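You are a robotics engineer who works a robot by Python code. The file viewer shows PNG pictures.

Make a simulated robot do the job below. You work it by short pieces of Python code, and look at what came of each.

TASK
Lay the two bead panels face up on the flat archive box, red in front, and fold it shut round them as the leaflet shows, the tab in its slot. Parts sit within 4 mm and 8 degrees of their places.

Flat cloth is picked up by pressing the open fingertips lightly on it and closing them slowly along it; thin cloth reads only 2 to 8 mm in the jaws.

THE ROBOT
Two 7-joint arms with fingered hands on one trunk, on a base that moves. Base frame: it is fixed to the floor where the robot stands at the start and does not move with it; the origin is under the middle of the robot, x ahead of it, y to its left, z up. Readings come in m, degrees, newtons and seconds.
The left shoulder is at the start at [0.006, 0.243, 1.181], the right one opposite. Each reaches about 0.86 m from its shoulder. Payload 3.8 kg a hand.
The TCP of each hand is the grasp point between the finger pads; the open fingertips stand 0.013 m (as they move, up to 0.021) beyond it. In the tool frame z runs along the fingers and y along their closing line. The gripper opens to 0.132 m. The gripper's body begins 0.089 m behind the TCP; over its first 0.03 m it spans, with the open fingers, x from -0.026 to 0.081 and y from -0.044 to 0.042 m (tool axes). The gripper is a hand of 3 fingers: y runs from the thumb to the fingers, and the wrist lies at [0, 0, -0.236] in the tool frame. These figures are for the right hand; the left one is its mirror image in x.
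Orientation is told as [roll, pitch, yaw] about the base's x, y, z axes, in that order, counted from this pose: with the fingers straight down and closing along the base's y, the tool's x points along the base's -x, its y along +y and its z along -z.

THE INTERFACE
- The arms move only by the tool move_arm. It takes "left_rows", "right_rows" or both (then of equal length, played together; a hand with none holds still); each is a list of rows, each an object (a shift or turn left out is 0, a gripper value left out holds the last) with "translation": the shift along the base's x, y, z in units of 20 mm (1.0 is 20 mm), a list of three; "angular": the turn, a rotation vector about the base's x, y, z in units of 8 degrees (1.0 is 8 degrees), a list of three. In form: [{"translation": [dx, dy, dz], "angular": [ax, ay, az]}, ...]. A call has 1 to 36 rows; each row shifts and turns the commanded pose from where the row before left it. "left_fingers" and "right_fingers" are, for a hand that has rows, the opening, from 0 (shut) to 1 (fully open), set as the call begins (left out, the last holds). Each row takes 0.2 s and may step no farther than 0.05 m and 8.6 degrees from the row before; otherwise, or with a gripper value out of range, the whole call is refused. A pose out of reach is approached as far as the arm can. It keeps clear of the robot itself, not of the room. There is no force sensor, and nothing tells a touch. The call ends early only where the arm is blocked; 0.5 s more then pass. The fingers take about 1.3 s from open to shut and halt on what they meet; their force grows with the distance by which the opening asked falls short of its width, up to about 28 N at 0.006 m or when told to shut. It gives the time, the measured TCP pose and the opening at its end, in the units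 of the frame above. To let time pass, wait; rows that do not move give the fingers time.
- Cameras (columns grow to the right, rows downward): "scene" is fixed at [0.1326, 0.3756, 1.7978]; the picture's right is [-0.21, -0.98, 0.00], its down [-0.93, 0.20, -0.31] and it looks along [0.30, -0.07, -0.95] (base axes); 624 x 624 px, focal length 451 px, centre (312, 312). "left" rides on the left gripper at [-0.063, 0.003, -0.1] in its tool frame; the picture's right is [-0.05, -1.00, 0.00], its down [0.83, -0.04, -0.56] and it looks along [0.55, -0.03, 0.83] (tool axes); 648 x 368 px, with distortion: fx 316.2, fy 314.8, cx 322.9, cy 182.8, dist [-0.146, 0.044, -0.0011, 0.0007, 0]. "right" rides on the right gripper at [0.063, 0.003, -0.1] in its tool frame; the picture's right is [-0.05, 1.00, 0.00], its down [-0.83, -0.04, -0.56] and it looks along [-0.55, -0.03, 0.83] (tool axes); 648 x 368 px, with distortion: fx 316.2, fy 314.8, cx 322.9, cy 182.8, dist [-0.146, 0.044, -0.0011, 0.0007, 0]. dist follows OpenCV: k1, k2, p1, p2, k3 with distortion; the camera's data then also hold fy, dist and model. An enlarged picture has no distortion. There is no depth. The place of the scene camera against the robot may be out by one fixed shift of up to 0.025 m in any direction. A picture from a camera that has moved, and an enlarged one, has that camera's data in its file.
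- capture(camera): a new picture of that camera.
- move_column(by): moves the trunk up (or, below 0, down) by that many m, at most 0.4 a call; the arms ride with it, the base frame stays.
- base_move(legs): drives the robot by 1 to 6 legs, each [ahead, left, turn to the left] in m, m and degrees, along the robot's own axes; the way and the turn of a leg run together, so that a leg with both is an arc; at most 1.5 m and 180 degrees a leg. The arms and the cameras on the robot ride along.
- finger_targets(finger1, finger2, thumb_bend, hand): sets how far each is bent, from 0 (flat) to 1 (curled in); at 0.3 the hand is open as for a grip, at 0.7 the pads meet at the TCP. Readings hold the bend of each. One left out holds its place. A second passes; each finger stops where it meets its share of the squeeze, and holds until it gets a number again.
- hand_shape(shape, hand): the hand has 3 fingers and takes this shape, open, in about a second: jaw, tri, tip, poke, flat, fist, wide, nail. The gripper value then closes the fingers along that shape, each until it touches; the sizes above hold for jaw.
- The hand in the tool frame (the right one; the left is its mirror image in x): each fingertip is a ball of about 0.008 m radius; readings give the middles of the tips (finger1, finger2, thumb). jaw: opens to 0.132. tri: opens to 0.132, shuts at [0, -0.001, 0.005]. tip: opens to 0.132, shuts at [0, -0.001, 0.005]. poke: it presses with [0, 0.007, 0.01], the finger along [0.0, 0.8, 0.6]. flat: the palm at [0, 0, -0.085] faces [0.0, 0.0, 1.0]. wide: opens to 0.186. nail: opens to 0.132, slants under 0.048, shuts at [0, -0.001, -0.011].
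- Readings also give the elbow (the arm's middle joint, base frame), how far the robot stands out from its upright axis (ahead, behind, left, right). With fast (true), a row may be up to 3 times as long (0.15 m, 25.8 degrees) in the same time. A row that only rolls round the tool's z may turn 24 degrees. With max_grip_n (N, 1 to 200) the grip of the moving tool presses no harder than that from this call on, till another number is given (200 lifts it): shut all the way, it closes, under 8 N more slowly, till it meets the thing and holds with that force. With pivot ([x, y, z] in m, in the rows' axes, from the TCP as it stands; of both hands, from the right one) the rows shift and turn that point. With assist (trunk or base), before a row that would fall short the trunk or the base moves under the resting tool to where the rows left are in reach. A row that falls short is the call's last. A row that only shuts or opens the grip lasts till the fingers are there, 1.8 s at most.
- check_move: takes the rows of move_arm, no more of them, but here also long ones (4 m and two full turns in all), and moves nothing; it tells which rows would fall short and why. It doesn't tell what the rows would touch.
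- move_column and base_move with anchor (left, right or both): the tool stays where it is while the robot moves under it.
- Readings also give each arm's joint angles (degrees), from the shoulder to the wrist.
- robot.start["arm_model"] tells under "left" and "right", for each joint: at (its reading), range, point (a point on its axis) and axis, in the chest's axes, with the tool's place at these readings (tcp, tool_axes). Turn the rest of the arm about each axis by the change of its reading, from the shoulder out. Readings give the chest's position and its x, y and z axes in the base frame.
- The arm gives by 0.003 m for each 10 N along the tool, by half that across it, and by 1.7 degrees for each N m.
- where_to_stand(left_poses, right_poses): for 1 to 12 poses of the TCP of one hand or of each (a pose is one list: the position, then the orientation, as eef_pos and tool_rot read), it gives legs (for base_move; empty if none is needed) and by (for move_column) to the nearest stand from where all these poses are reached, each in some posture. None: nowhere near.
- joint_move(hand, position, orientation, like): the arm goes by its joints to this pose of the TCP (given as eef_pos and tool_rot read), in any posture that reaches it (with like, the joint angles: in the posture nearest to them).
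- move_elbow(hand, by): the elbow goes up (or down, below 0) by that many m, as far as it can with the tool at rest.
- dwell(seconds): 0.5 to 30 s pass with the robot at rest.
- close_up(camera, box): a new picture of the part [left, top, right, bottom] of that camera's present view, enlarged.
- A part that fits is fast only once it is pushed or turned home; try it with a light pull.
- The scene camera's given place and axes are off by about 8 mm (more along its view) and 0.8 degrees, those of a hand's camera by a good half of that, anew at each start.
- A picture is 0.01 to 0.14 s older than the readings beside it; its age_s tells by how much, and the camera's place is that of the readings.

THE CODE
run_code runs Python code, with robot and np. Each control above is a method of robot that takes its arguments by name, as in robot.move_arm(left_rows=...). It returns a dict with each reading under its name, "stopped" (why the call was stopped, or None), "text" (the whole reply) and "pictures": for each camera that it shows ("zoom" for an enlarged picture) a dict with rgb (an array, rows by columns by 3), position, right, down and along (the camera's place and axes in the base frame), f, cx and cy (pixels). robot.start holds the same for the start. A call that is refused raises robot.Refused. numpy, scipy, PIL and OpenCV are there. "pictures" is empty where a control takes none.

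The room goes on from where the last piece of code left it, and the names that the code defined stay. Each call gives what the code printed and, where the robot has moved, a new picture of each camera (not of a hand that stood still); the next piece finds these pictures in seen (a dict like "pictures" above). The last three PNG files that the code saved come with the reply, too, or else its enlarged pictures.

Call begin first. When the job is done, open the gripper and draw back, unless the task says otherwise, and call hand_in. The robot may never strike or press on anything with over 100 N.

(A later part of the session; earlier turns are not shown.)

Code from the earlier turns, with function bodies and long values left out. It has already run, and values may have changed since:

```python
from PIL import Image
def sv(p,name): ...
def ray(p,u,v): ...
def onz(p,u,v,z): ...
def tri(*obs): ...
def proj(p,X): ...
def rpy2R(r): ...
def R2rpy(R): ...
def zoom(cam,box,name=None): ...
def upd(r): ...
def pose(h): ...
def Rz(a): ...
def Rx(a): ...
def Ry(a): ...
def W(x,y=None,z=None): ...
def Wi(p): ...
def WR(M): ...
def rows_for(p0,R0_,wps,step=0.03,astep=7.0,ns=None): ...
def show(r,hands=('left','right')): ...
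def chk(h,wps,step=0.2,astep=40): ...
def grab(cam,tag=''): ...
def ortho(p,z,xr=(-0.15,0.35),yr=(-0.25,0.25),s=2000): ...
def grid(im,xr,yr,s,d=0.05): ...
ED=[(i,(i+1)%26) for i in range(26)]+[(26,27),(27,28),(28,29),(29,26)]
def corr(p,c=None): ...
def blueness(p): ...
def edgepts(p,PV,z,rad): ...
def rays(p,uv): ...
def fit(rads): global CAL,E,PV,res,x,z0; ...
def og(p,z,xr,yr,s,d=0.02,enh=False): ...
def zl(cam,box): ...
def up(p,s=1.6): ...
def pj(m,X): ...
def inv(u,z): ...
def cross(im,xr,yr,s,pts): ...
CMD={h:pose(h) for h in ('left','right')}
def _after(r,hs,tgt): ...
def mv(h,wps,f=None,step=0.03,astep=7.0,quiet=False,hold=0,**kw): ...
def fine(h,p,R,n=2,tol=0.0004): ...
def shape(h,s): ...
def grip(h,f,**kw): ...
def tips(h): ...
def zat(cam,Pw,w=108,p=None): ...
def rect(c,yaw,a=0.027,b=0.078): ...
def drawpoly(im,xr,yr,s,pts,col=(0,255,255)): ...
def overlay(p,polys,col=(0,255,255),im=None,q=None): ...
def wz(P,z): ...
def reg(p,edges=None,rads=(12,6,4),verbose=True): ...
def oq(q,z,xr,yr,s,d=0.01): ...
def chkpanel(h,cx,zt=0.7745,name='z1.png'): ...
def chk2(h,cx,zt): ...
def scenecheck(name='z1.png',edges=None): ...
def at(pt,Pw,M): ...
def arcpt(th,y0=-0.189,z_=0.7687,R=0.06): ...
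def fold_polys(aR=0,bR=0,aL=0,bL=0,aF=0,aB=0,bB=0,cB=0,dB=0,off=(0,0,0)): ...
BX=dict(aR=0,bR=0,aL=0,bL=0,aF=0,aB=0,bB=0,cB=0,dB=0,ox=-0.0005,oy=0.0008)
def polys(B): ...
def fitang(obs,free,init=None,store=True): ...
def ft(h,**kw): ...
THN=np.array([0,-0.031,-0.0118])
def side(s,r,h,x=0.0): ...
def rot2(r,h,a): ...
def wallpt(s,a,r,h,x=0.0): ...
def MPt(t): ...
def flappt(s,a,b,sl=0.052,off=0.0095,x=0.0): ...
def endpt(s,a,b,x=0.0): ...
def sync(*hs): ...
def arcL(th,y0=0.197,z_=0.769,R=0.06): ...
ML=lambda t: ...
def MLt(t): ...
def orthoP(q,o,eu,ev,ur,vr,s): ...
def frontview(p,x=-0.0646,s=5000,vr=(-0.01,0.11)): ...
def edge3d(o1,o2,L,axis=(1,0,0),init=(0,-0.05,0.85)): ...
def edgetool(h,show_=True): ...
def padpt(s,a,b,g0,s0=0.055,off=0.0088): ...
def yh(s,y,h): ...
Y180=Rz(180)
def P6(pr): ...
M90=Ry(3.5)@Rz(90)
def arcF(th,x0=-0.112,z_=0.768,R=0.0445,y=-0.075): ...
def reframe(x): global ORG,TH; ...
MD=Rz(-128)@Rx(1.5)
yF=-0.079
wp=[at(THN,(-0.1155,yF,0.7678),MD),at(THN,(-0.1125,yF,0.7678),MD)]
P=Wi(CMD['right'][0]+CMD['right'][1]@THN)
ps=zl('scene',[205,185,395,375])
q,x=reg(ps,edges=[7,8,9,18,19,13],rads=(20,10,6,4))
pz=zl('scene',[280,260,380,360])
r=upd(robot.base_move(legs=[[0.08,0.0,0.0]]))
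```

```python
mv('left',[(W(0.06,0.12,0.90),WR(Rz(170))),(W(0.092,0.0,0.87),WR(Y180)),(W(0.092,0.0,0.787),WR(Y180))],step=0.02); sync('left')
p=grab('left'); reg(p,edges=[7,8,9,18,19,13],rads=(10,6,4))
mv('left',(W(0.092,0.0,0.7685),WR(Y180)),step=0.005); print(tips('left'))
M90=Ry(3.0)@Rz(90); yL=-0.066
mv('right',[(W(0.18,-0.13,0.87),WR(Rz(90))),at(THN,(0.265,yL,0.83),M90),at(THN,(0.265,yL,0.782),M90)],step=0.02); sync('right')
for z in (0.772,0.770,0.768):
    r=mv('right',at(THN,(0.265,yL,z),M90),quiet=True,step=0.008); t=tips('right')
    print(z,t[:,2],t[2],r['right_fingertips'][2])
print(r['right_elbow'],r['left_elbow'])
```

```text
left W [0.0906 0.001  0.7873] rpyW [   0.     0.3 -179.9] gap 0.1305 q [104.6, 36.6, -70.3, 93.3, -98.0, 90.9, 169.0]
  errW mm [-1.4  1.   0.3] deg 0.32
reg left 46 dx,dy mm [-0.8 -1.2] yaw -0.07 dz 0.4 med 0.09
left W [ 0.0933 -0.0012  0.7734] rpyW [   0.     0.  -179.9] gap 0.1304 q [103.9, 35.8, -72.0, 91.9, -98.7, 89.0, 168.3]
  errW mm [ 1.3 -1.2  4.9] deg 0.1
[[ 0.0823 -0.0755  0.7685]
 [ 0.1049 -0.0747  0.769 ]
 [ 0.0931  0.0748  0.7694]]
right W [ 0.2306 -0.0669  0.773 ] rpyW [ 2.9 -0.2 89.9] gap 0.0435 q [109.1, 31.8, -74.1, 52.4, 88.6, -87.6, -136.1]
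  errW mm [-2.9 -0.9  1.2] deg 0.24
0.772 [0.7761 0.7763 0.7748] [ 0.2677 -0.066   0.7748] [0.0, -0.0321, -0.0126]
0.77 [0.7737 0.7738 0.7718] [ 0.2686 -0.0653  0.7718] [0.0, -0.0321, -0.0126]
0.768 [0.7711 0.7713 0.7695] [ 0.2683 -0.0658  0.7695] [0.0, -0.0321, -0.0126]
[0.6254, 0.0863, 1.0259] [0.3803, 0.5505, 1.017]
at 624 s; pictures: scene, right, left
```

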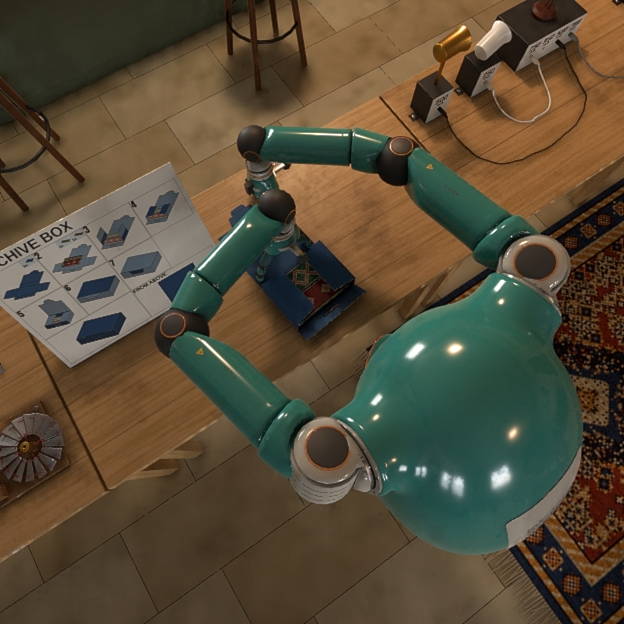

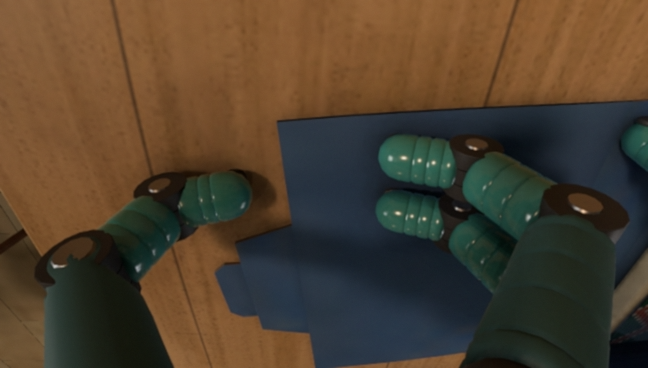

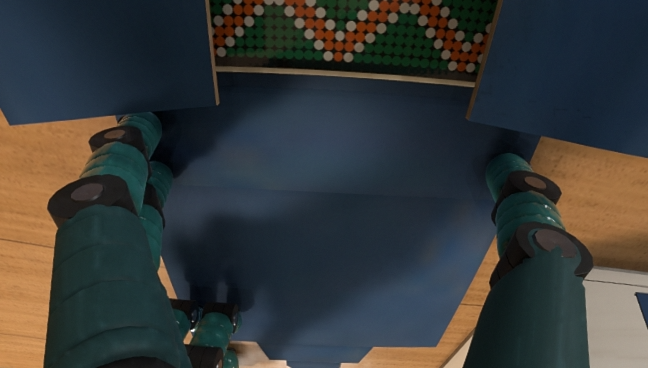

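```python
M110=Rz(110)@Rx(2.0); yL=-0.072
mv('right',[at(THN,(0.265,-0.066,0.775),M90),at(THN,(0.263,yL,0.775),M110),at(THN,(0.263,yL,0.7665),M110)],step=0.005); print(tips('right'))
ims=[]
for x_ in (0.255,0.252,0.249):
    r=mv('right',at(THN,(x_,yL,0.7665),M110),quiet=True,step=0.002); t=tips('right')
    print(x_,Wi(pose('right')[0]),t[2],r['right_fingertips'][2])
    ims.append(zl('right',[150,120,350,233])['rgb'])
Image.fromarray(np.vstack(ims)).save('m.png')
```

```text
right W [ 0.2332 -0.0813  0.758 ] rpyW [  2.1   0.1 110.1] gap 0.0438 q [107.4, 32.8, -75.3, 53.1, 87.3, -85.6, -156.8]
  errW mm [-0.3  1.5  2.2] deg 0.17
[[ 0.2094 -0.1026  0.7699]
 [ 0.2018 -0.0806  0.7701]
 [ 0.2638 -0.0701  0.7694]]
0.255 [ 0.2276 -0.0812  0.7581] [ 0.2565 -0.0704  0.7696] [-0.0002, -0.0304, -0.0126]
0.252 [ 0.2264 -0.0808  0.7575] [ 0.2556 -0.0697  0.7673] [-0.0005, -0.0308, -0.0109]
0.249 [ 0.2232 -0.0805  0.7586] [ 0.2532 -0.0692  0.7695] [-0.0004, -0.0317, -0.012]
at 629 s; pictures: scene, right, m.png
```

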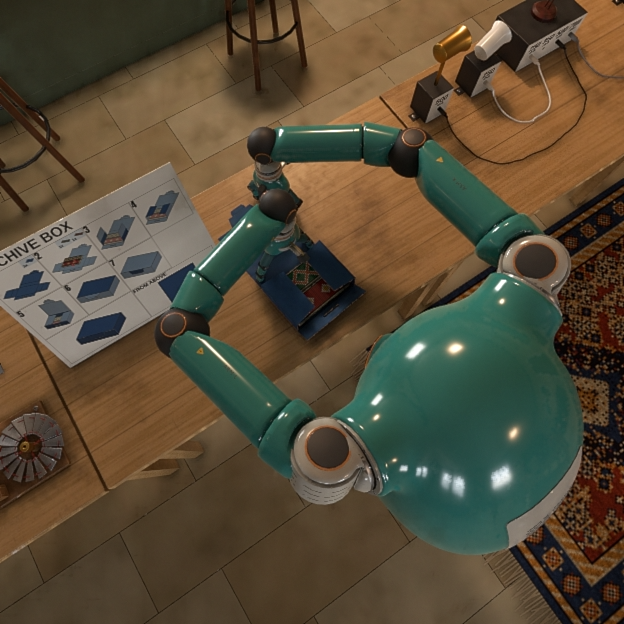

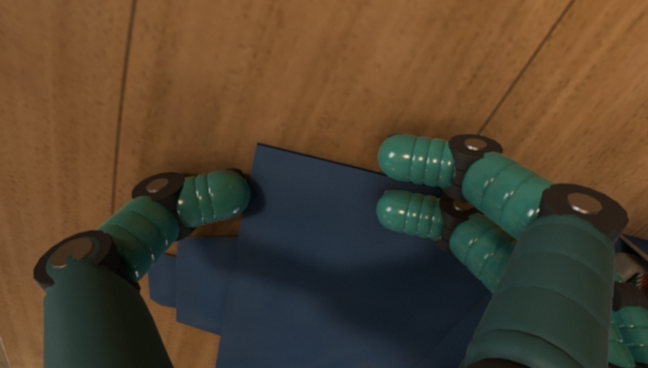

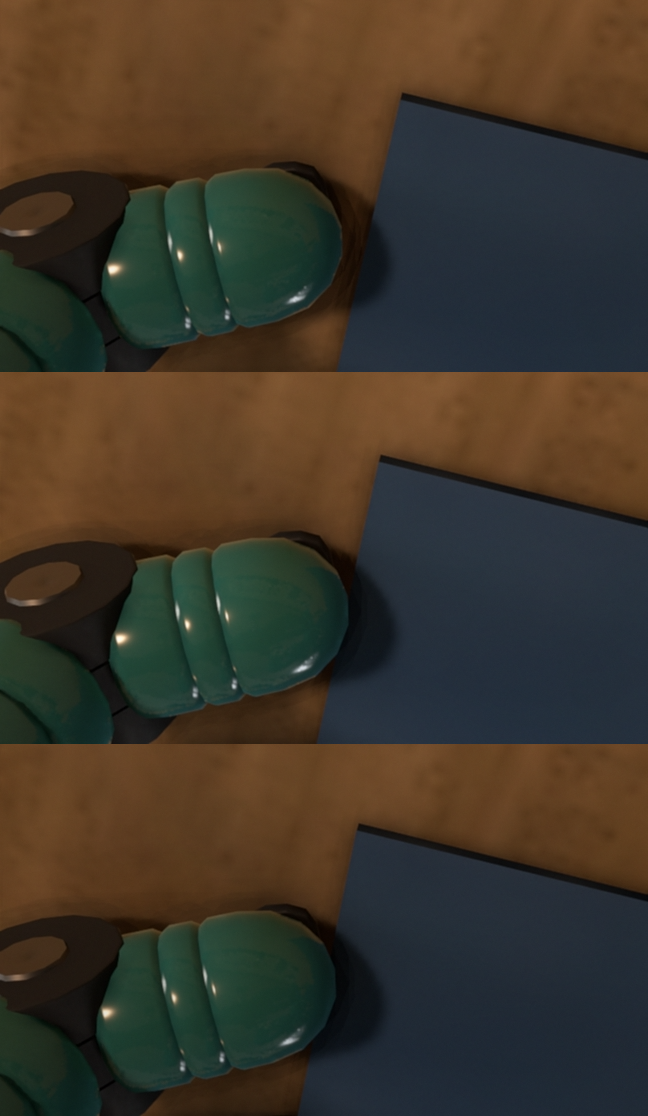

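```python
import inspect
print(pose('left')); print(pose('right'))
print(tips('right')); print(tips('left'))
print(BX)
p=grab('scene'); sv(p,'s0.png')
p=grab('right'); sv(p,'r0.png')
p=grab('left'); sv(p,'l0.png')
```

```text
(array([0.5905, 0.3384, 0.7739]), array([[ 0.8813,  0.4726,  0.0015],
       [ 0.4726, -0.8813,  0.0008],
       [ 0.0017,  0.    , -1.    ]]))
(array([0.7411, 0.3291, 0.7586]), array([[ 0.7443, -0.6674, -0.0233],
       [-0.6678, -0.7439, -0.026 ],
       [ 0.    ,  0.0349, -0.9994]]))
[[ 0.2012 -0.1023  0.7715]
 [ 0.1923 -0.0785  0.7707]
 [ 0.2532 -0.0692  0.7695]]
[[ 0.0836 -0.0757  0.7679]
 [ 0.1063 -0.0749  0.7695]
 [ 0.0943  0.0733  0.7696]]
{'aR': 90.3, 'bR': 88, 'aL': 88.2, 'bL': 89.3, 'aF': np.float64(36.4137928765463), 'aB': 0, 'bB': 0, 'cB': 0, 'dB': 0, 'ox': 0, 'oy': 0}
at 629 s; pictures: s0.png, r0.png, l0.png
```

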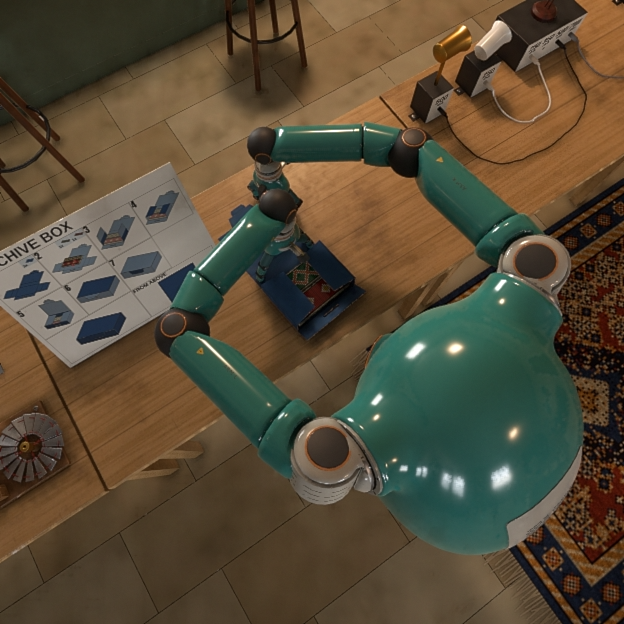

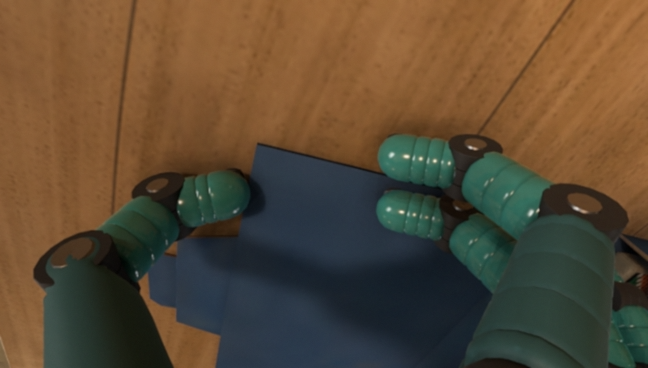

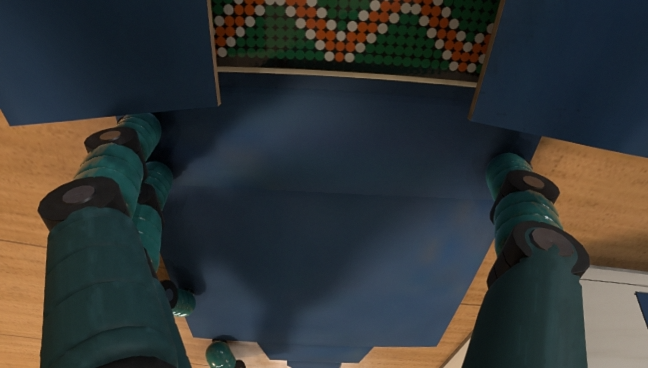

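```python
R=0.1347; cx,cz=0.113,0.7615
wps=[at(THN,(0.2445,yL,0.7665),M110)]
for a,ov in [(2,0.006),(5,0.007),(10,0.007),(18,0.006),(27,0.005),(36,0.0045),(44,0.004),(50,0.0035)]:
    t=np.radians(a)
    wps.append(at(THN,(cx+(R-ov)*np.cos(t)+0.002,yL,cz+(R-ov)*np.sin(t)+0.005+0.002*a/50),M110))
print(chk('right',wps))
r=mv('right',wps)
print(tips('right')); print(tips('left'))
```

```text
every row is in reach
right fingertips at the last pose, as now bent (base frame): [[0.684, 0.272, 0.868], [0.666, 0.287, 0.867], [0.715, 0.324, 0.866]]
{'stopped': None, 'text': 'every row is in reach\nright fingertips at the last pose, as now bent (base frame): [[0.684, 0.272, 0.868], [0.666, 0.287, 0.867], [0.715, 0.324, 0.866]]', 'every row is in reach': '', 'right fingertips at the last pose, as now bent (base frame)': [[0.684, 0.272, 0.868], [0.666, 0.287, 0.867], [0.715, 0.324, 0.866]], 'pictures': {}}
right W [ 0.1725 -0.0815  0.8584] rpyW [  2.2   0.1 110. ] gap 0.0434 q [112.8, 45.1, -71.6, 78.9, 92.6, -94.3, -141.2]
  errW mm [2.7 1.2 0.1] deg 0.22
[[ 0.1486 -0.1031  0.8709]
 [ 0.14   -0.0807  0.8704]
 [ 0.203  -0.0707  0.869 ]]
[[ 0.082  -0.0749  0.7682]
 [ 0.1053 -0.0751  0.7697]
 [ 0.094   0.0732  0.7692]]
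at 631 s; pictures: scene, right
```

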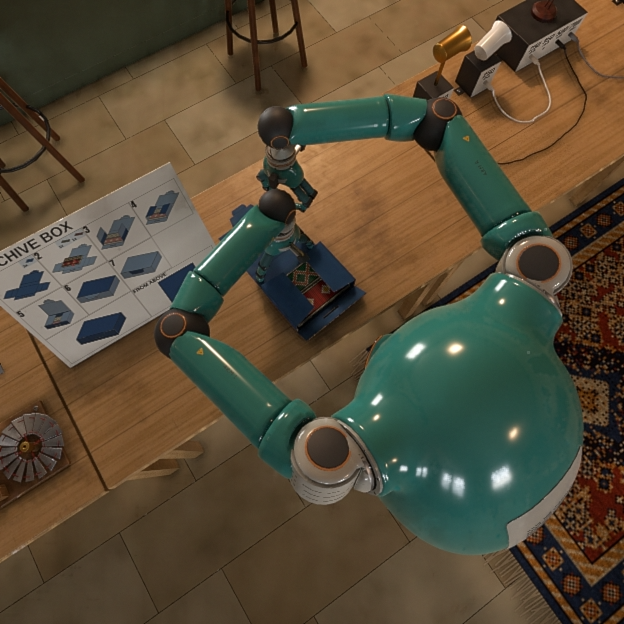

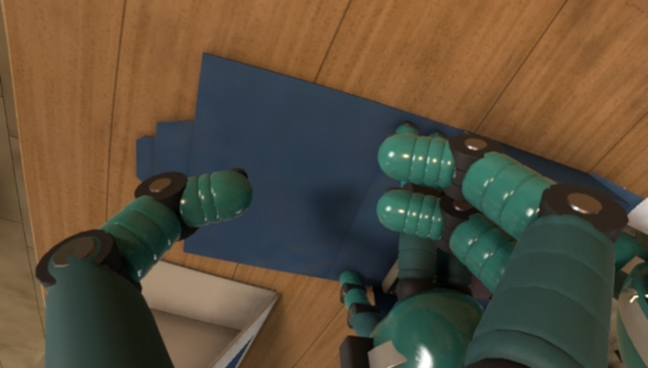

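```python
p=grab('right')
P=polys(BX)
im=overlay(p,[P['lid'],P['tuck'],P['tab'],P['B']])
print(type(im))
try:
    im.save('ov.png')
except Exception as e:
    print(e); 
    from PIL import Image
    Image.fromarray(im).save('ov.png')
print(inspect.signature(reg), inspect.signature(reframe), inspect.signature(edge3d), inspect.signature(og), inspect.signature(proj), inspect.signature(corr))
print(CMD['right'][0], pose('right')[0], Wi(CMD['right'][0]))
```

```text
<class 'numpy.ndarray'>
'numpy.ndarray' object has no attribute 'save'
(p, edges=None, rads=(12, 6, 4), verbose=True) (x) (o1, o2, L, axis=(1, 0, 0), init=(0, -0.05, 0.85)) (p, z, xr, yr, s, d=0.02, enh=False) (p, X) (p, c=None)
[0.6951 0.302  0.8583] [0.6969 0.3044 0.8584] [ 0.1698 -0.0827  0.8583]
at 631 s; pictures: ov.png
```

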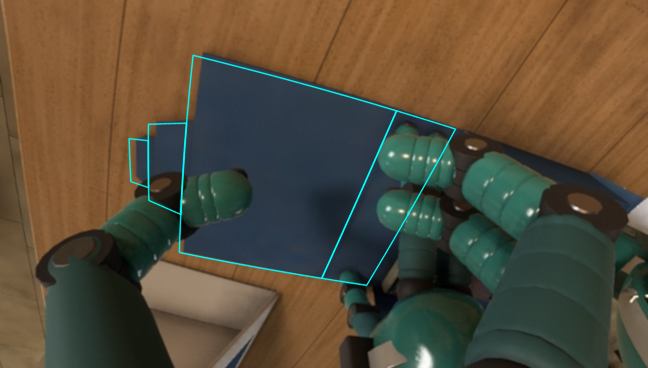

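```python
import dis
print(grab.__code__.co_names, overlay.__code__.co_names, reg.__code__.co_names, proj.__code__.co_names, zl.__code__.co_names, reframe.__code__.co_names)
print(p.keys())
x=reg(corr(p),edges=[7,8,9,18,19,13])
print(x)
```

```text
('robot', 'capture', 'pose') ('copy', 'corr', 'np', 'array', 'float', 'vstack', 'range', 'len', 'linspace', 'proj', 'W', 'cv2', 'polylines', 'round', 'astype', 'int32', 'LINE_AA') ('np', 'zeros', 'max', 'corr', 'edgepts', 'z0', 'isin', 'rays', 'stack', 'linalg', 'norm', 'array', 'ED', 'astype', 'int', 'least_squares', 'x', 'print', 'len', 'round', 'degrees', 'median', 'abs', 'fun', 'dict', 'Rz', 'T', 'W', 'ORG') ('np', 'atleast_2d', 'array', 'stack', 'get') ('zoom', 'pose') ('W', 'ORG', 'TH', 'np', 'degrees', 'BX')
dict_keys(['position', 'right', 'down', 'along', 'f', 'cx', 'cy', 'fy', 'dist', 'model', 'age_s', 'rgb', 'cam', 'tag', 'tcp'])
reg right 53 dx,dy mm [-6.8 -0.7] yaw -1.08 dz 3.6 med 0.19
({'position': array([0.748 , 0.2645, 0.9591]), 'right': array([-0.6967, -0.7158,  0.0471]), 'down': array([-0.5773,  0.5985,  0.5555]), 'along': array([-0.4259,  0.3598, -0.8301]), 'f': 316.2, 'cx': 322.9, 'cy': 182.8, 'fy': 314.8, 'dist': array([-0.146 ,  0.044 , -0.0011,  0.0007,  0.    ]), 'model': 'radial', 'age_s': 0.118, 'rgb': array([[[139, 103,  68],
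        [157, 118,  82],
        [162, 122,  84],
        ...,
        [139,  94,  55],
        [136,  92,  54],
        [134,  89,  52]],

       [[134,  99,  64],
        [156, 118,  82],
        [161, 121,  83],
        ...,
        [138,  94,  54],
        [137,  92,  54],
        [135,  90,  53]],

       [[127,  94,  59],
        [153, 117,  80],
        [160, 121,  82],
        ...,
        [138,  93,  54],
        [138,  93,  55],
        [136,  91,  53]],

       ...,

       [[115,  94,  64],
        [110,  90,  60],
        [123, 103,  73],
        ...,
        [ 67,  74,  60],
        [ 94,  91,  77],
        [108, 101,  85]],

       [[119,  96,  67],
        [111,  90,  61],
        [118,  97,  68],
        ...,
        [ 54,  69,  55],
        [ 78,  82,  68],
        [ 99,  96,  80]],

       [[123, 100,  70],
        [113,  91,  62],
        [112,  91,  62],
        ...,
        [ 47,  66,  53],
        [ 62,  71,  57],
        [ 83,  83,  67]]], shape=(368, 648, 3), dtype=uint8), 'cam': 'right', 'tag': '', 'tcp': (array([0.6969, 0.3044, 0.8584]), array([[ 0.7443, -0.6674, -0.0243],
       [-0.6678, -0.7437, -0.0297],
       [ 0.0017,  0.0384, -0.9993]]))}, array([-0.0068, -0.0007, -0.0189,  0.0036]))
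at 631 s; pictures: none, as the robot has not moved
```

```python
q_,x1=reg(p,edges=[7,8,9,18,19,13])
ps=zl('scene',[205,185,395,375])
q_,x2=reg(ps,edges=[7,8,9,18,19,13])
P=polys(BX)
from PIL import Image
im=overlay(ps,[P[k] for k in ('lid','tuck','tab','B','Rf','Lf','F')])
Image.fromarray(im).save('ov.png')
for i,e in enumerate(ED): print(i,np.round(e,4).tolist())
```

```text
reg right 52 dx,dy mm [-5.  -0.4] yaw -0.79 dz 1.2 med 0.14
reg scene 1 dx,dy mm [131.9  -0.3] yaw -0.76 dz -0.0 med 0.0
0 [0, 1]
1 [1, 2]
2 [2, 3]
3 [3, 4]
4 [4, 5]
5 [5, 6]
6 [6, 7]
7 [7, 8]
8 [8, 9]
9 [9, 10]
10 [10, 11]
11 [11, 12]
12 [12, 13]
13 [13, 14]
14 [14, 15]
15 [15, 16]
16 [16, 17]
17 [17, 18]
18 [18, 19]
19 [19, 20]
20 [20, 21]
21 [21, 22]
22 [22, 23]
23 [23, 24]
24 [24, 25]
25 [25, 0]
26 [26, 27]
27 [27, 28]
28 [28, 29]
29 [29, 26]
at 631 s; pictures: ov.png
```

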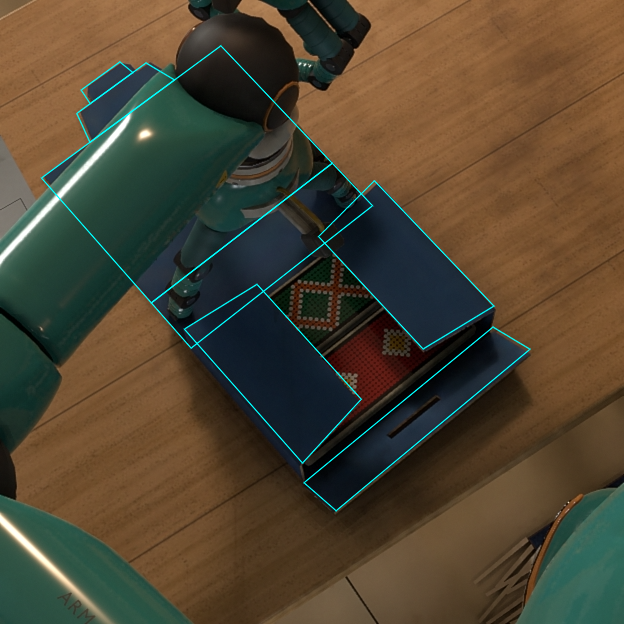

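```python
def repose(p,tcp,rgb):
    q=dict(p); p0,R0=p['tcp']; p1,R1=tcp; D=R1@R0.T
    q['position']=p1+D@(np.array(p['position'])-p0)
    for k in ('right','down','along'): q[k]=D@np.array(p[k])
    q['tcp']=tcp; q['rgb']=rgb; return q
R1=np.array([[ 0.7443, -0.6674, -0.0233],[-0.6678, -0.7439, -0.026 ],[ 0.    ,  0.0349, -0.9994]])
p0=repose(p,(np.array([0.7411, 0.3291, 0.7586]),R1),np.array(Image.open('r0.png').convert('RGB')))
im0=overlay(p0,[P['lid'],P['tuck'],P['tab'],P['B']])
pl=grab('left')
im1=overlay(pl,[P[k] for k in ('lid','tuck','tab','B','Rf','Lf')])
Image.fromarray(np.vstack([im0,im1])).resize((1296,1472)).save('ov.png')
reg(p0,edges=[7,8,9,18,19,13]); reg(pl,edges=[7,8,9,18,19,13]);
```

```text
code28:12: RuntimeWarning: invalid value encountered in cast
  cv2.polylines(im,[np.round(uv*16).astype(np.int32)],True,col,1,cv2.LINE_AA,4)
reg right 14 dx,dy mm [-2.9 -2.5] yaw 0.04 dz -0.7 med 0.12
reg left 38 dx,dy mm [-1.9  0.1] yaw -0.76 dz 1.5 med 0.21
at 631 s; pictures: ov.png
```

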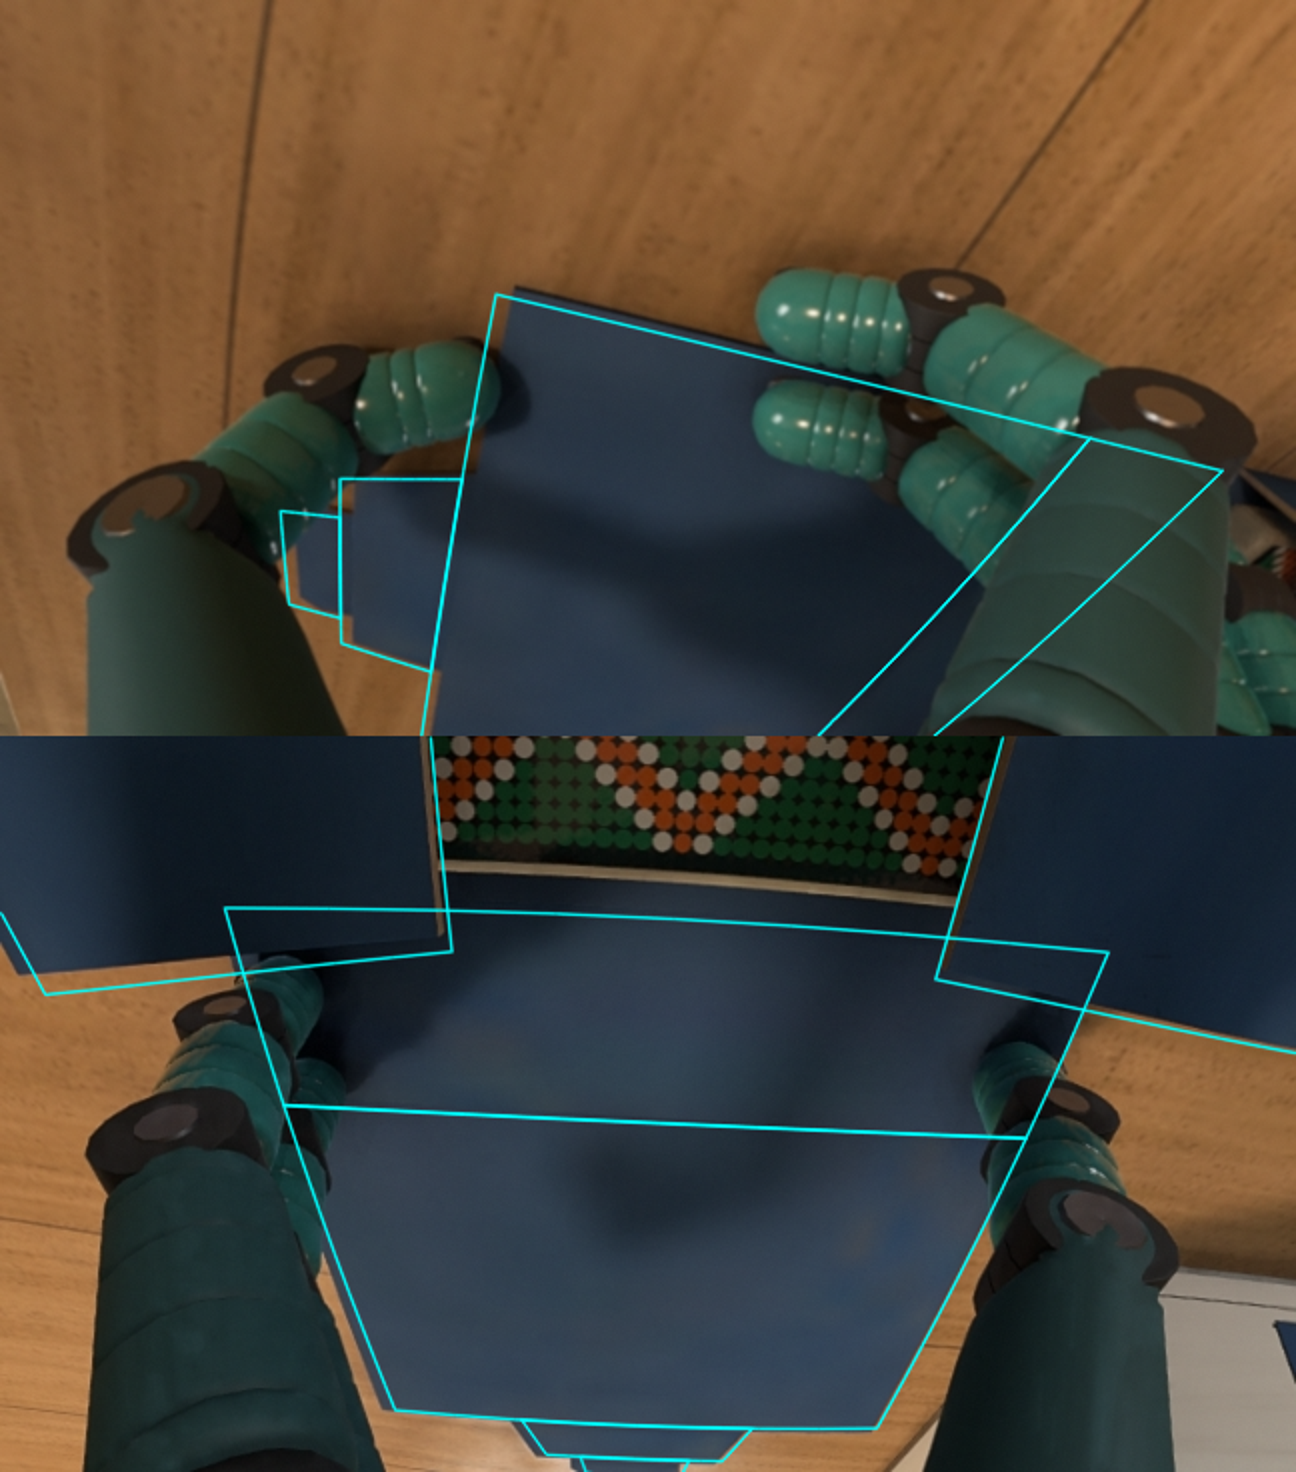

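```python
sync('right')
mv('right',[at(THN,(0.256,yL,0.80),M110),at(THN,(0.256,yL,0.772),M110)],quiet=True)
r=mv('right',[at(THN,(0.256,yL,0.767),M110)])
print(tips('right')); print(r.keys())
pr=grab('right'); reg(pr,edges=[7,8,9,18,19,13]);
Image.fromarray(overlay(pr,[P['lid'],P['tuck'],P['tab'],P['B']])).resize((1296,736)).save('ov.png')
```

```text
right W [ 0.2246 -0.0825  0.7581] rpyW [  2.   -0.3 110. ] gap 0.0435 q [107.1, 35.2, -75.4, 58.1, 87.7, -85.3, -154.1]
  errW mm [-1.9  0.3  1.8] deg 0.3
[[ 0.2007 -0.1041  0.7704]
 [ 0.1921 -0.0817  0.7701]
 [ 0.2551 -0.0718  0.7688]]
dict_keys(['stopped', 'text', 't', 'left_eef_pos', 'left_tool_rot', 'left_finger_gap', 'left_shape', 'left_bend', 'left_fingertips', 'left_joint angles', 'left_elbow', 'right_eef_pos', 'right_tool_rot', 'right_finger_gap', 'right_shape', 'right_bend', 'right_fingertips', 'right_joint angles', 'right_elbow', "right joints allow a turn about the tool's z of", 'trunk travel left (down, up)', 'robot x, y, heading', 'stands out', 'chest position', 'chest axes', 'pictures'])
reg right 15 dx,dy mm [-2.4  0.2] yaw -0.63 dz -0.3 med 0.08
at 633 s; pictures: scene, right, ov.png
```

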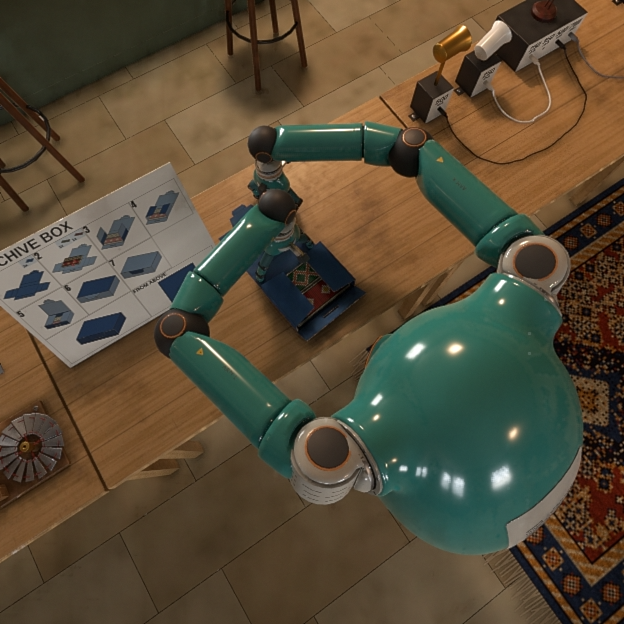

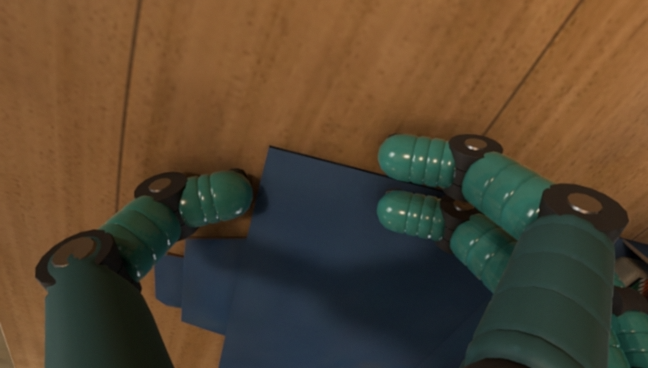

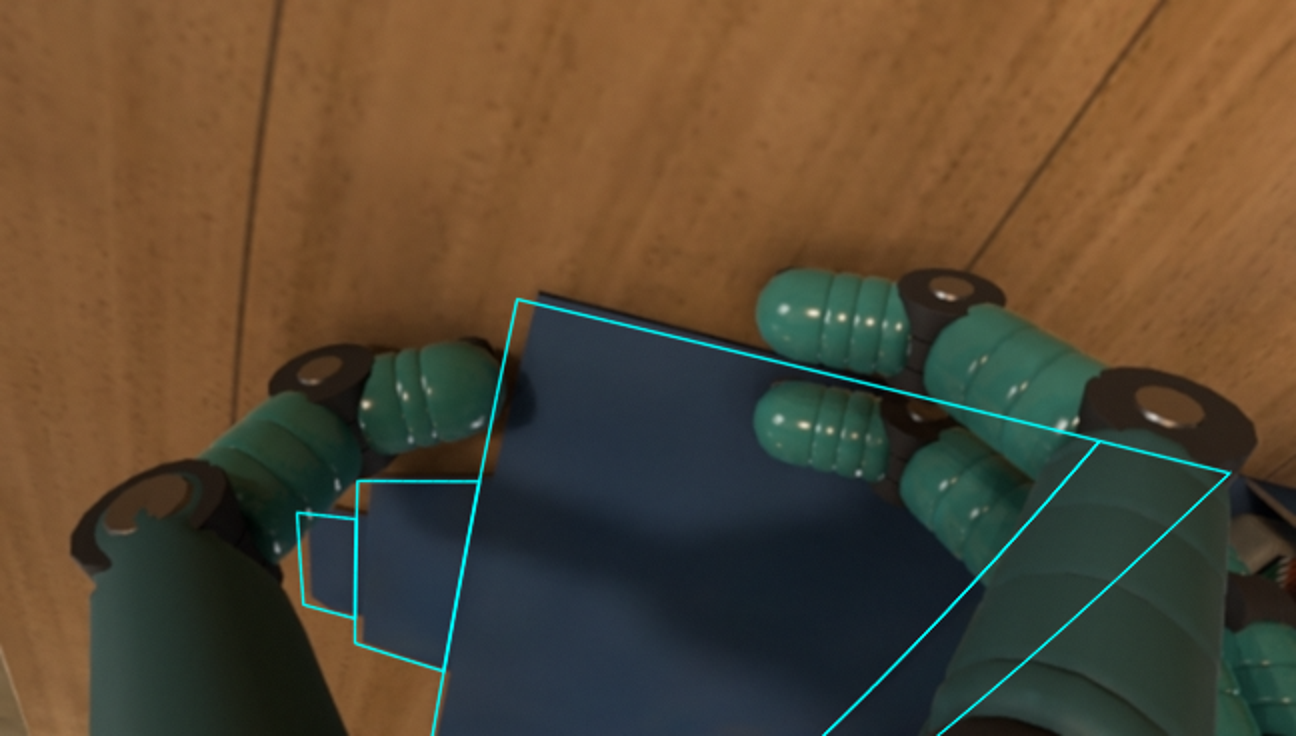

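```python
R=0.1347; cx,cz=0.1098,0.7615
def lidarc(L):
    w=[]
    for a,ov in L:
        t=np.radians(a)
        w.append(at(THN,(cx+(R-ov)*np.cos(t)+0.005,yL,cz+(R-ov)*np.sin(t)+0.0052+0.002*a/50),M110))
    return w
wps=[at(THN,(0.249,yL,0.7667),M110)]+lidarc([(0,0.006),(1.5,0.007),(4,0.008),(8,0.008),(14,0.007),(20,0.006)])
r=mv('right',wps)
print(tips('right')); print(tips('left'))
```

```text
right W [ 0.2098 -0.0848  0.802 ] rpyW [  1.5   0.  109.4] gap 0.0435 q [109.9, 40.1, -74.7, 67.4, 89.6, -88.4, -148.4]
  errW mm [ 3.5 -2.1  1.2] deg 0.78
[[ 0.1855 -0.1062  0.8141]
 [ 0.1764 -0.0841  0.8134]
 [ 0.2411 -0.0739  0.8138]]
[[ 0.0802 -0.0751  0.7673]
 [ 0.1042 -0.0759  0.7678]
 [ 0.0928  0.0732  0.7675]]
at 635 s; pictures: scene, right
```

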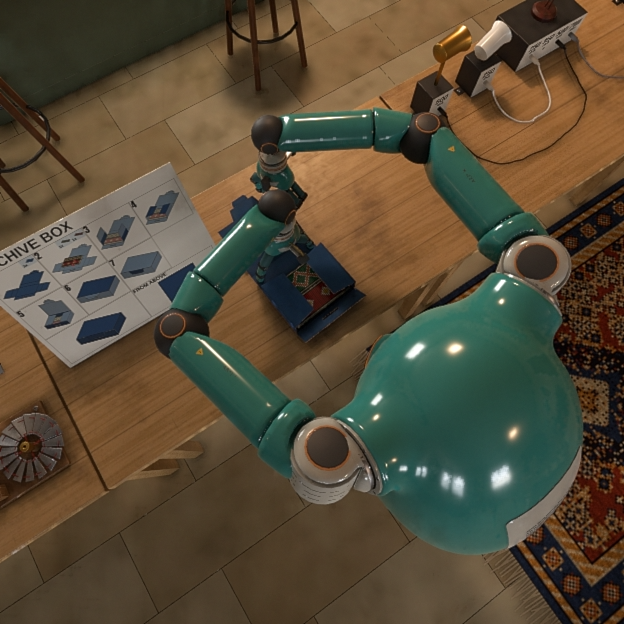

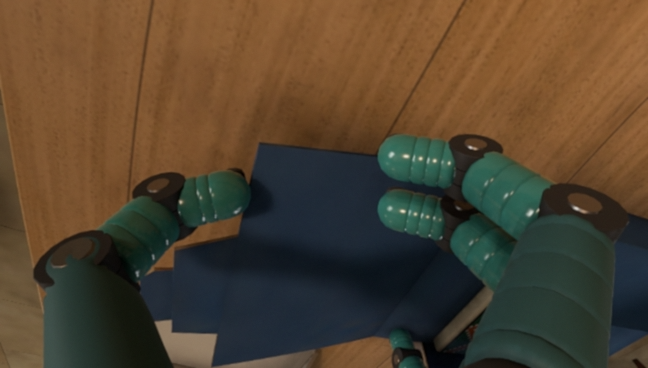

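```python
cx=0.1085
wps=lidarc([(28,0.005),(36,0.0045),(44,0.004),(50,0.004),(55,0.004)])
print(robot.check_move.__doc__ if False else '')
c=chk('right',wps)
r=mv('right',wps)
print(tips('right')); print(tips('left'))
```

```text
every row is in reach
right fingertips at the last pose, as now bent (base frame): [[0.67, 0.267, 0.876], [0.651, 0.282, 0.876], [0.702, 0.321, 0.875]]
right W [ 0.1605 -0.0816  0.8693] rpyW [  1.2  -0.3 109.8] gap 0.0436 q [113.1, 47.2, -70.5, 83.3, 93.2, -94.5, -138.5]
  errW mm [1.5 1.2 4. ] deg 0.88
[[ 0.1364 -0.1032  0.8812]
 [ 0.1271 -0.0811  0.8806]
 [ 0.1882 -0.0713  0.8815]]
[[ 0.0786 -0.0752  0.77  ]
 [ 0.1025 -0.0763  0.7706]
 [ 0.0927  0.0729  0.77  ]]
at 637 s; pictures: scene, right
```

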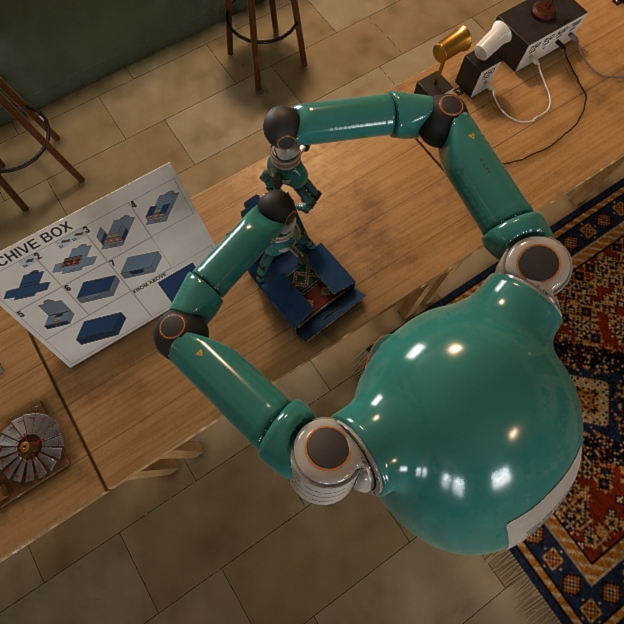

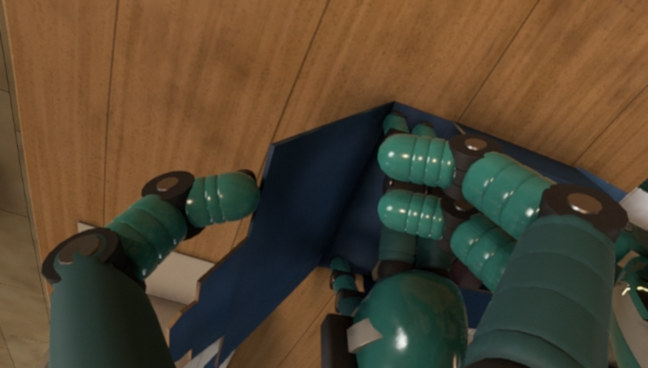

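```python
wps=lidarc([(54,0.0),(46,-0.001),(38,-0.002),(32,-0.004),(31,-0.014)])
r=mv('right',wps,quiet=True)
pe=Wi(pose('right')[0]); print(pe)
r=mv('right',[(W(pe[0],-0.13,pe[2]+0.02),WR(M110)),(W(0.17,-0.16,0.87),WR(M110))])
print(tips('left'))
pr=grab('right')
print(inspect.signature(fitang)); print(P['lid'],P['tuck'])
```

```text
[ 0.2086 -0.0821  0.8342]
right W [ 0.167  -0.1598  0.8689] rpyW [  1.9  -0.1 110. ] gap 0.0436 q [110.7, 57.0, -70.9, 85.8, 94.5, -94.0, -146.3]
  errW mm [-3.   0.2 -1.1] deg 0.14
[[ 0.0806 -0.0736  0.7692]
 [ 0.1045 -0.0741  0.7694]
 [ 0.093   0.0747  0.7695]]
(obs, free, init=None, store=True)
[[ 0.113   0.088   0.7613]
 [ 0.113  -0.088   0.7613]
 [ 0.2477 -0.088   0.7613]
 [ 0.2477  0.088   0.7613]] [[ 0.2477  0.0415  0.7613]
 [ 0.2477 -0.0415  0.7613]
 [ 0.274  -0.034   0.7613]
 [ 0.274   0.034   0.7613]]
at 640 s; pictures: scene, right
```

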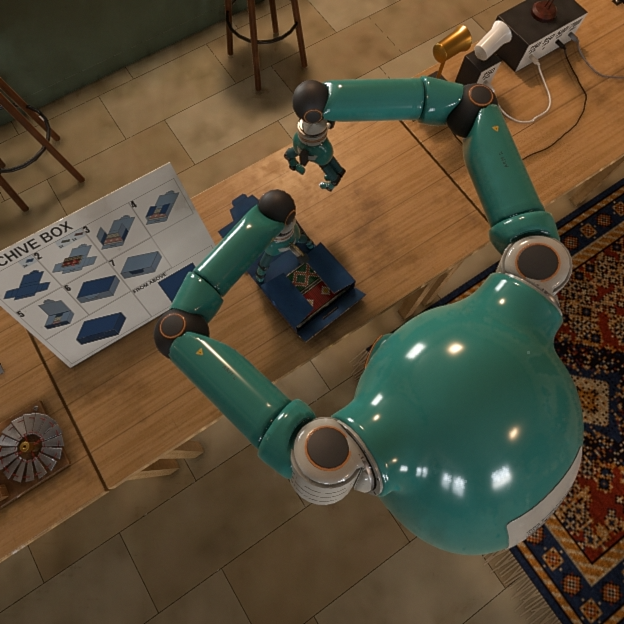

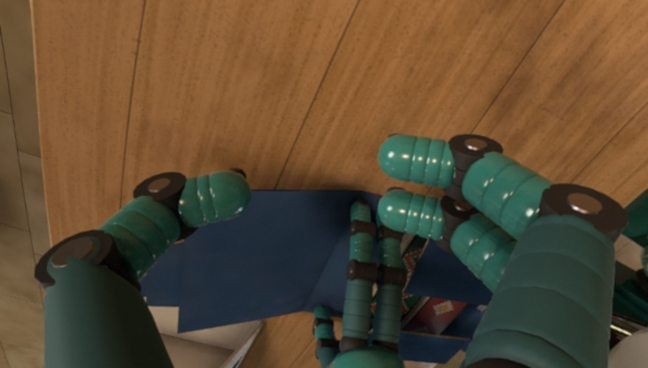

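```python
grip('right',1.0); shape('right','jaw')
MS=Rx(25)@Rz(90)
wps=[(W(0.11,-0.19,0.83),WR(MS))]
c=chk('right',wps)
r=mv('right',wps)
pr=grab('right')
BX['bB']=28; BX['ox']=-0.003
P=polys(BX)
Image.fromarray(overlay(pr,list(P.values()))).resize((1296,736)).save('ov.png')
```

```text
right gap 0.1318 bend [0.3, 0.3, 0.3] tips [[0.0118, 0.074, 0.0047], [-0.0115, 0.0749, 0.0052], [-0.0002, -0.0752, 0.0038]]
every row is in reach
right fingertips at the last pose, as now bent (base frame): [[0.633, 0.137, 0.821], [0.623, 0.157, 0.831], [0.76, 0.217, 0.828]]
right W [ 0.1082 -0.19    0.8293] rpyW [  0.  -25.1  89.7] gap 0.132 q [89.3, 78.2, -60.2, 104.5, 106.9, -68.9, -136.1]
  errW mm [-1.8  0.  -0.7] deg 0.32
at 643 s; pictures: scene, right, ov.png
```

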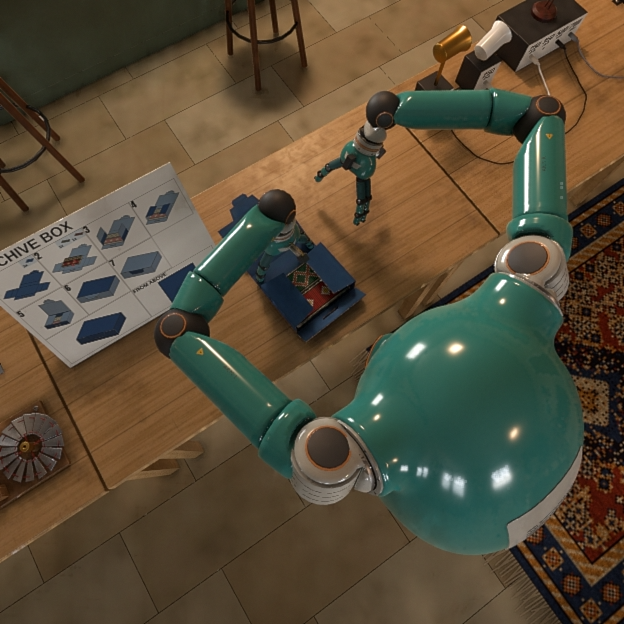

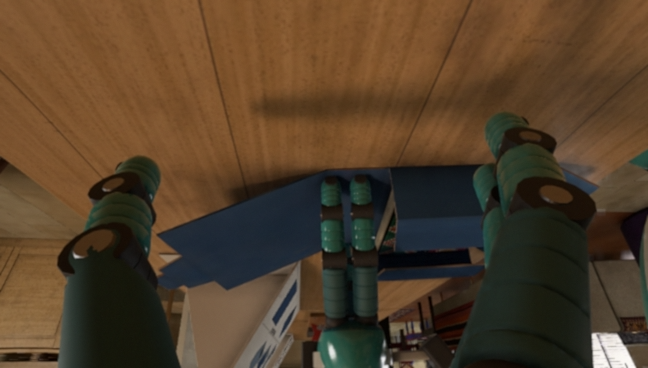

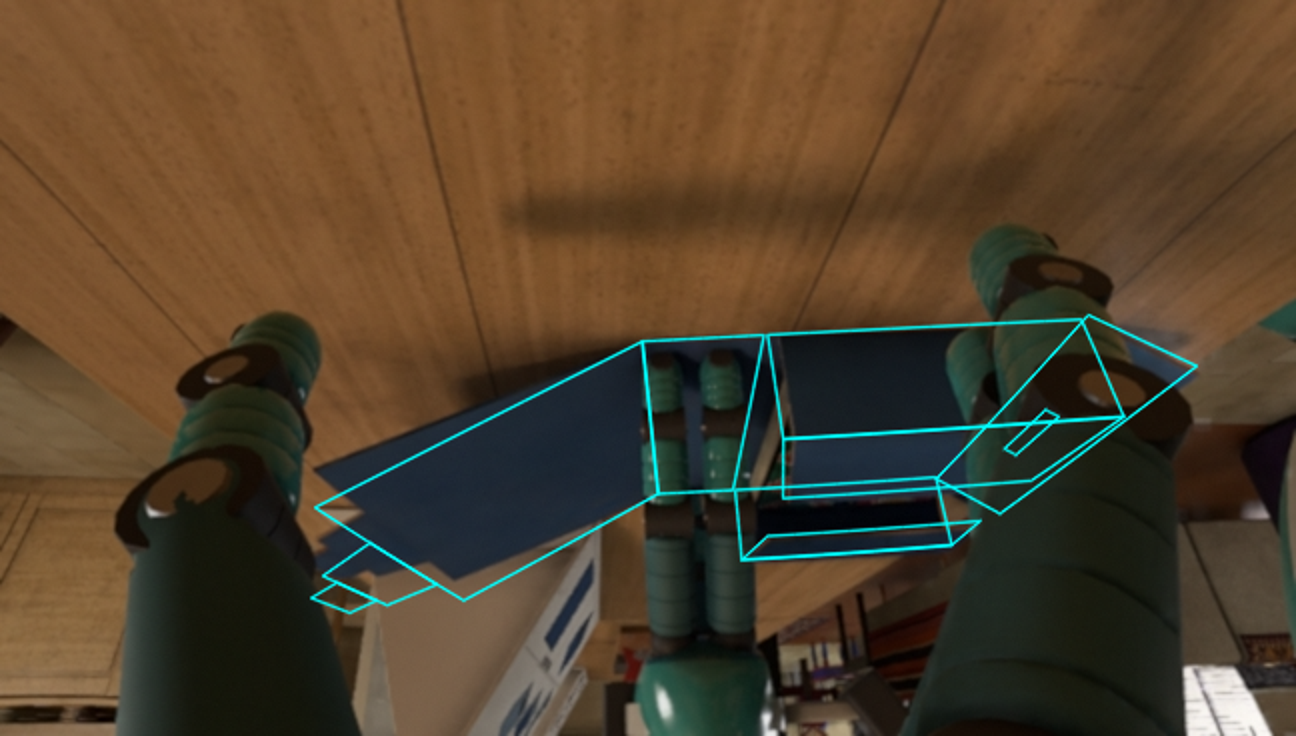

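```python
BX['bB']=22
MF=Rz(4.6)
tp=np.array([[0.012,0.074,0.005],[-0.012,0.074,0.005],[0,-0.075,0.004]])
Rt=WR(MF)
print([Wi(W(0,0,0.8)+Rt@t).round(4) for t in tp])
wps=[(W(0.03,-0.20,0.86),WR(Rx(10)@Rz(60))),(W(-0.08,-0.14,0.87),WR(Rz(20))),(W(-0.135,0,0.86),WR(MF)),(W(-0.135,0,0.80),WR(MF))]
c=chk('right',wps)
for k,v in P.items(): print(k,np.round(v,4).tolist())
```

```text
[array([-0.0179,  0.0728,  0.795 ]), array([0.006 , 0.0747, 0.795 ]), array([ 0.006 , -0.0748,  0.796 ])]
right hand would fall short: row 5 (row 5: the arm would meet the robot's body; short by 0.03 m and 0.0 degrees; another posture of the arm reaches the last pose; with assist the robot looks for a place from which the rows are in reach)
right fingertips at the last pose, as now bent (base frame): [[0.337, 0.288, 0.796], [0.358, 0.301, 0.796], [0.429, 0.169, 0.797]]
Rw [[-0.0676, -0.088, 0.7613], [0.0616, -0.088, 0.7613], [0.0616, -0.0878, 0.8053], [-0.0676, -0.0878, 0.8053]]
Rf [[-0.0676, -0.0878, 0.8053], [0.0616, -0.0878, 0.8053], [0.0536, -0.0278, 0.8071], [-0.0596, -0.0278, 0.8071]]
Lw [[-0.0676, 0.088, 0.7613], [0.0616, 0.088, 0.7613], [0.0616, 0.0894, 0.8053], [-0.0676, 0.0894, 0.8053]]
Lf [[-0.0676, 0.0894, 0.8053], [0.0616, 0.0894, 0.8053], [0.0536, 0.0294, 0.8079], [-0.0596, 0.0294, 0.8079]]
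F [[-0.069, 0.091, 0.7613], [-0.069, -0.091, 0.7613], [-0.1047, -0.091, 0.7876], [-0.1047, 0.091, 0.7876]]
slot [[-0.0816, 0.0235, 0.7706], [-0.0816, -0.0235, 0.7706], [-0.0871, -0.0235, 0.7747], [-0.0871, 0.0235, 0.7747]]
B [[0.063, 0.088, 0.7613], [0.063, -0.088, 0.7613], [0.11, -0.088, 0.7613], [0.11, 0.088, 0.7613]]
lid [[0.11, 0.088, 0.7613], [0.11, -0.088, 0.7613], [0.2289, -0.088, 0.8246], [0.2289, 0.088, 0.8246]]
tuck [[0.2289, 0.0415, 0.8246], [0.2289, -0.0415, 0.8246], [0.2522, -0.034, 0.8369], [0.2522, 0.034, 0.8369]]
tab [[0.2522, 0.021, 0.8369], [0.2522, -0.021, 0.8369], [0.2645, -0.019, 0.8435], [0.2645, 0.019, 0.8435]]
at 643 s; pictures: scene
```

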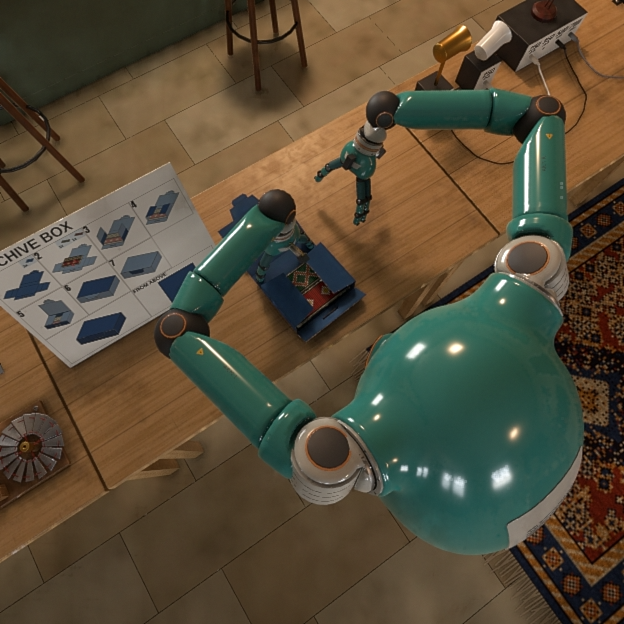

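```python
pl_=Wi(CMD['left'][0]); print(pl_)
r=mv('left',[(W(0.092,0,0.785),WR(Y180)),(W(0.092,0,0.86),WR(Y180)),(W(0.04,0.12,0.93),WR(Y180)),(W(0.0,0.20,0.95),WR(Y180))])
r=mv('right',[(W(0.08,-0.21,0.90),WR(Rz(70)))])
r=robot.base_move(legs=[[-0.06,0,0]]); upd(r); sync('left','right')
print(r['robot x, y, heading'], r['trunk travel left (down, up)'], r['chest position'])
ps=zl('scene',[205,185,395,375]); P=polys(BX)
Image.fromarray(overlay(ps,list(P.values()))).resize((936,936)).save('ov.png')
```

```text
[0.092  0.     0.7685]
left W [0.0004 0.2006 0.9501] rpyW [  0.1   0.  179.8] gap 0.1318 q [110.0, 79.4, -57.0, 125.9, -71.5, 98.7, 164.8]
  errW mm [0.4 0.6 0.1] deg 0.22
right W [ 0.0789 -0.2093  0.8998] rpyW [-0.1 -0.3 69.7] gap 0.132 q [107.2, 74.9, -65.2, 111.8, 98.8, -93.7, -97.4]
  errW mm [-1.1  0.7 -0.2] deg 0.44
[0.0981, 0.0809, 28.0] [-0.366, 0.116] [0.1361, 0.1, 1.0646]
at 649 s; pictures: scene, right, left, ov.png
```

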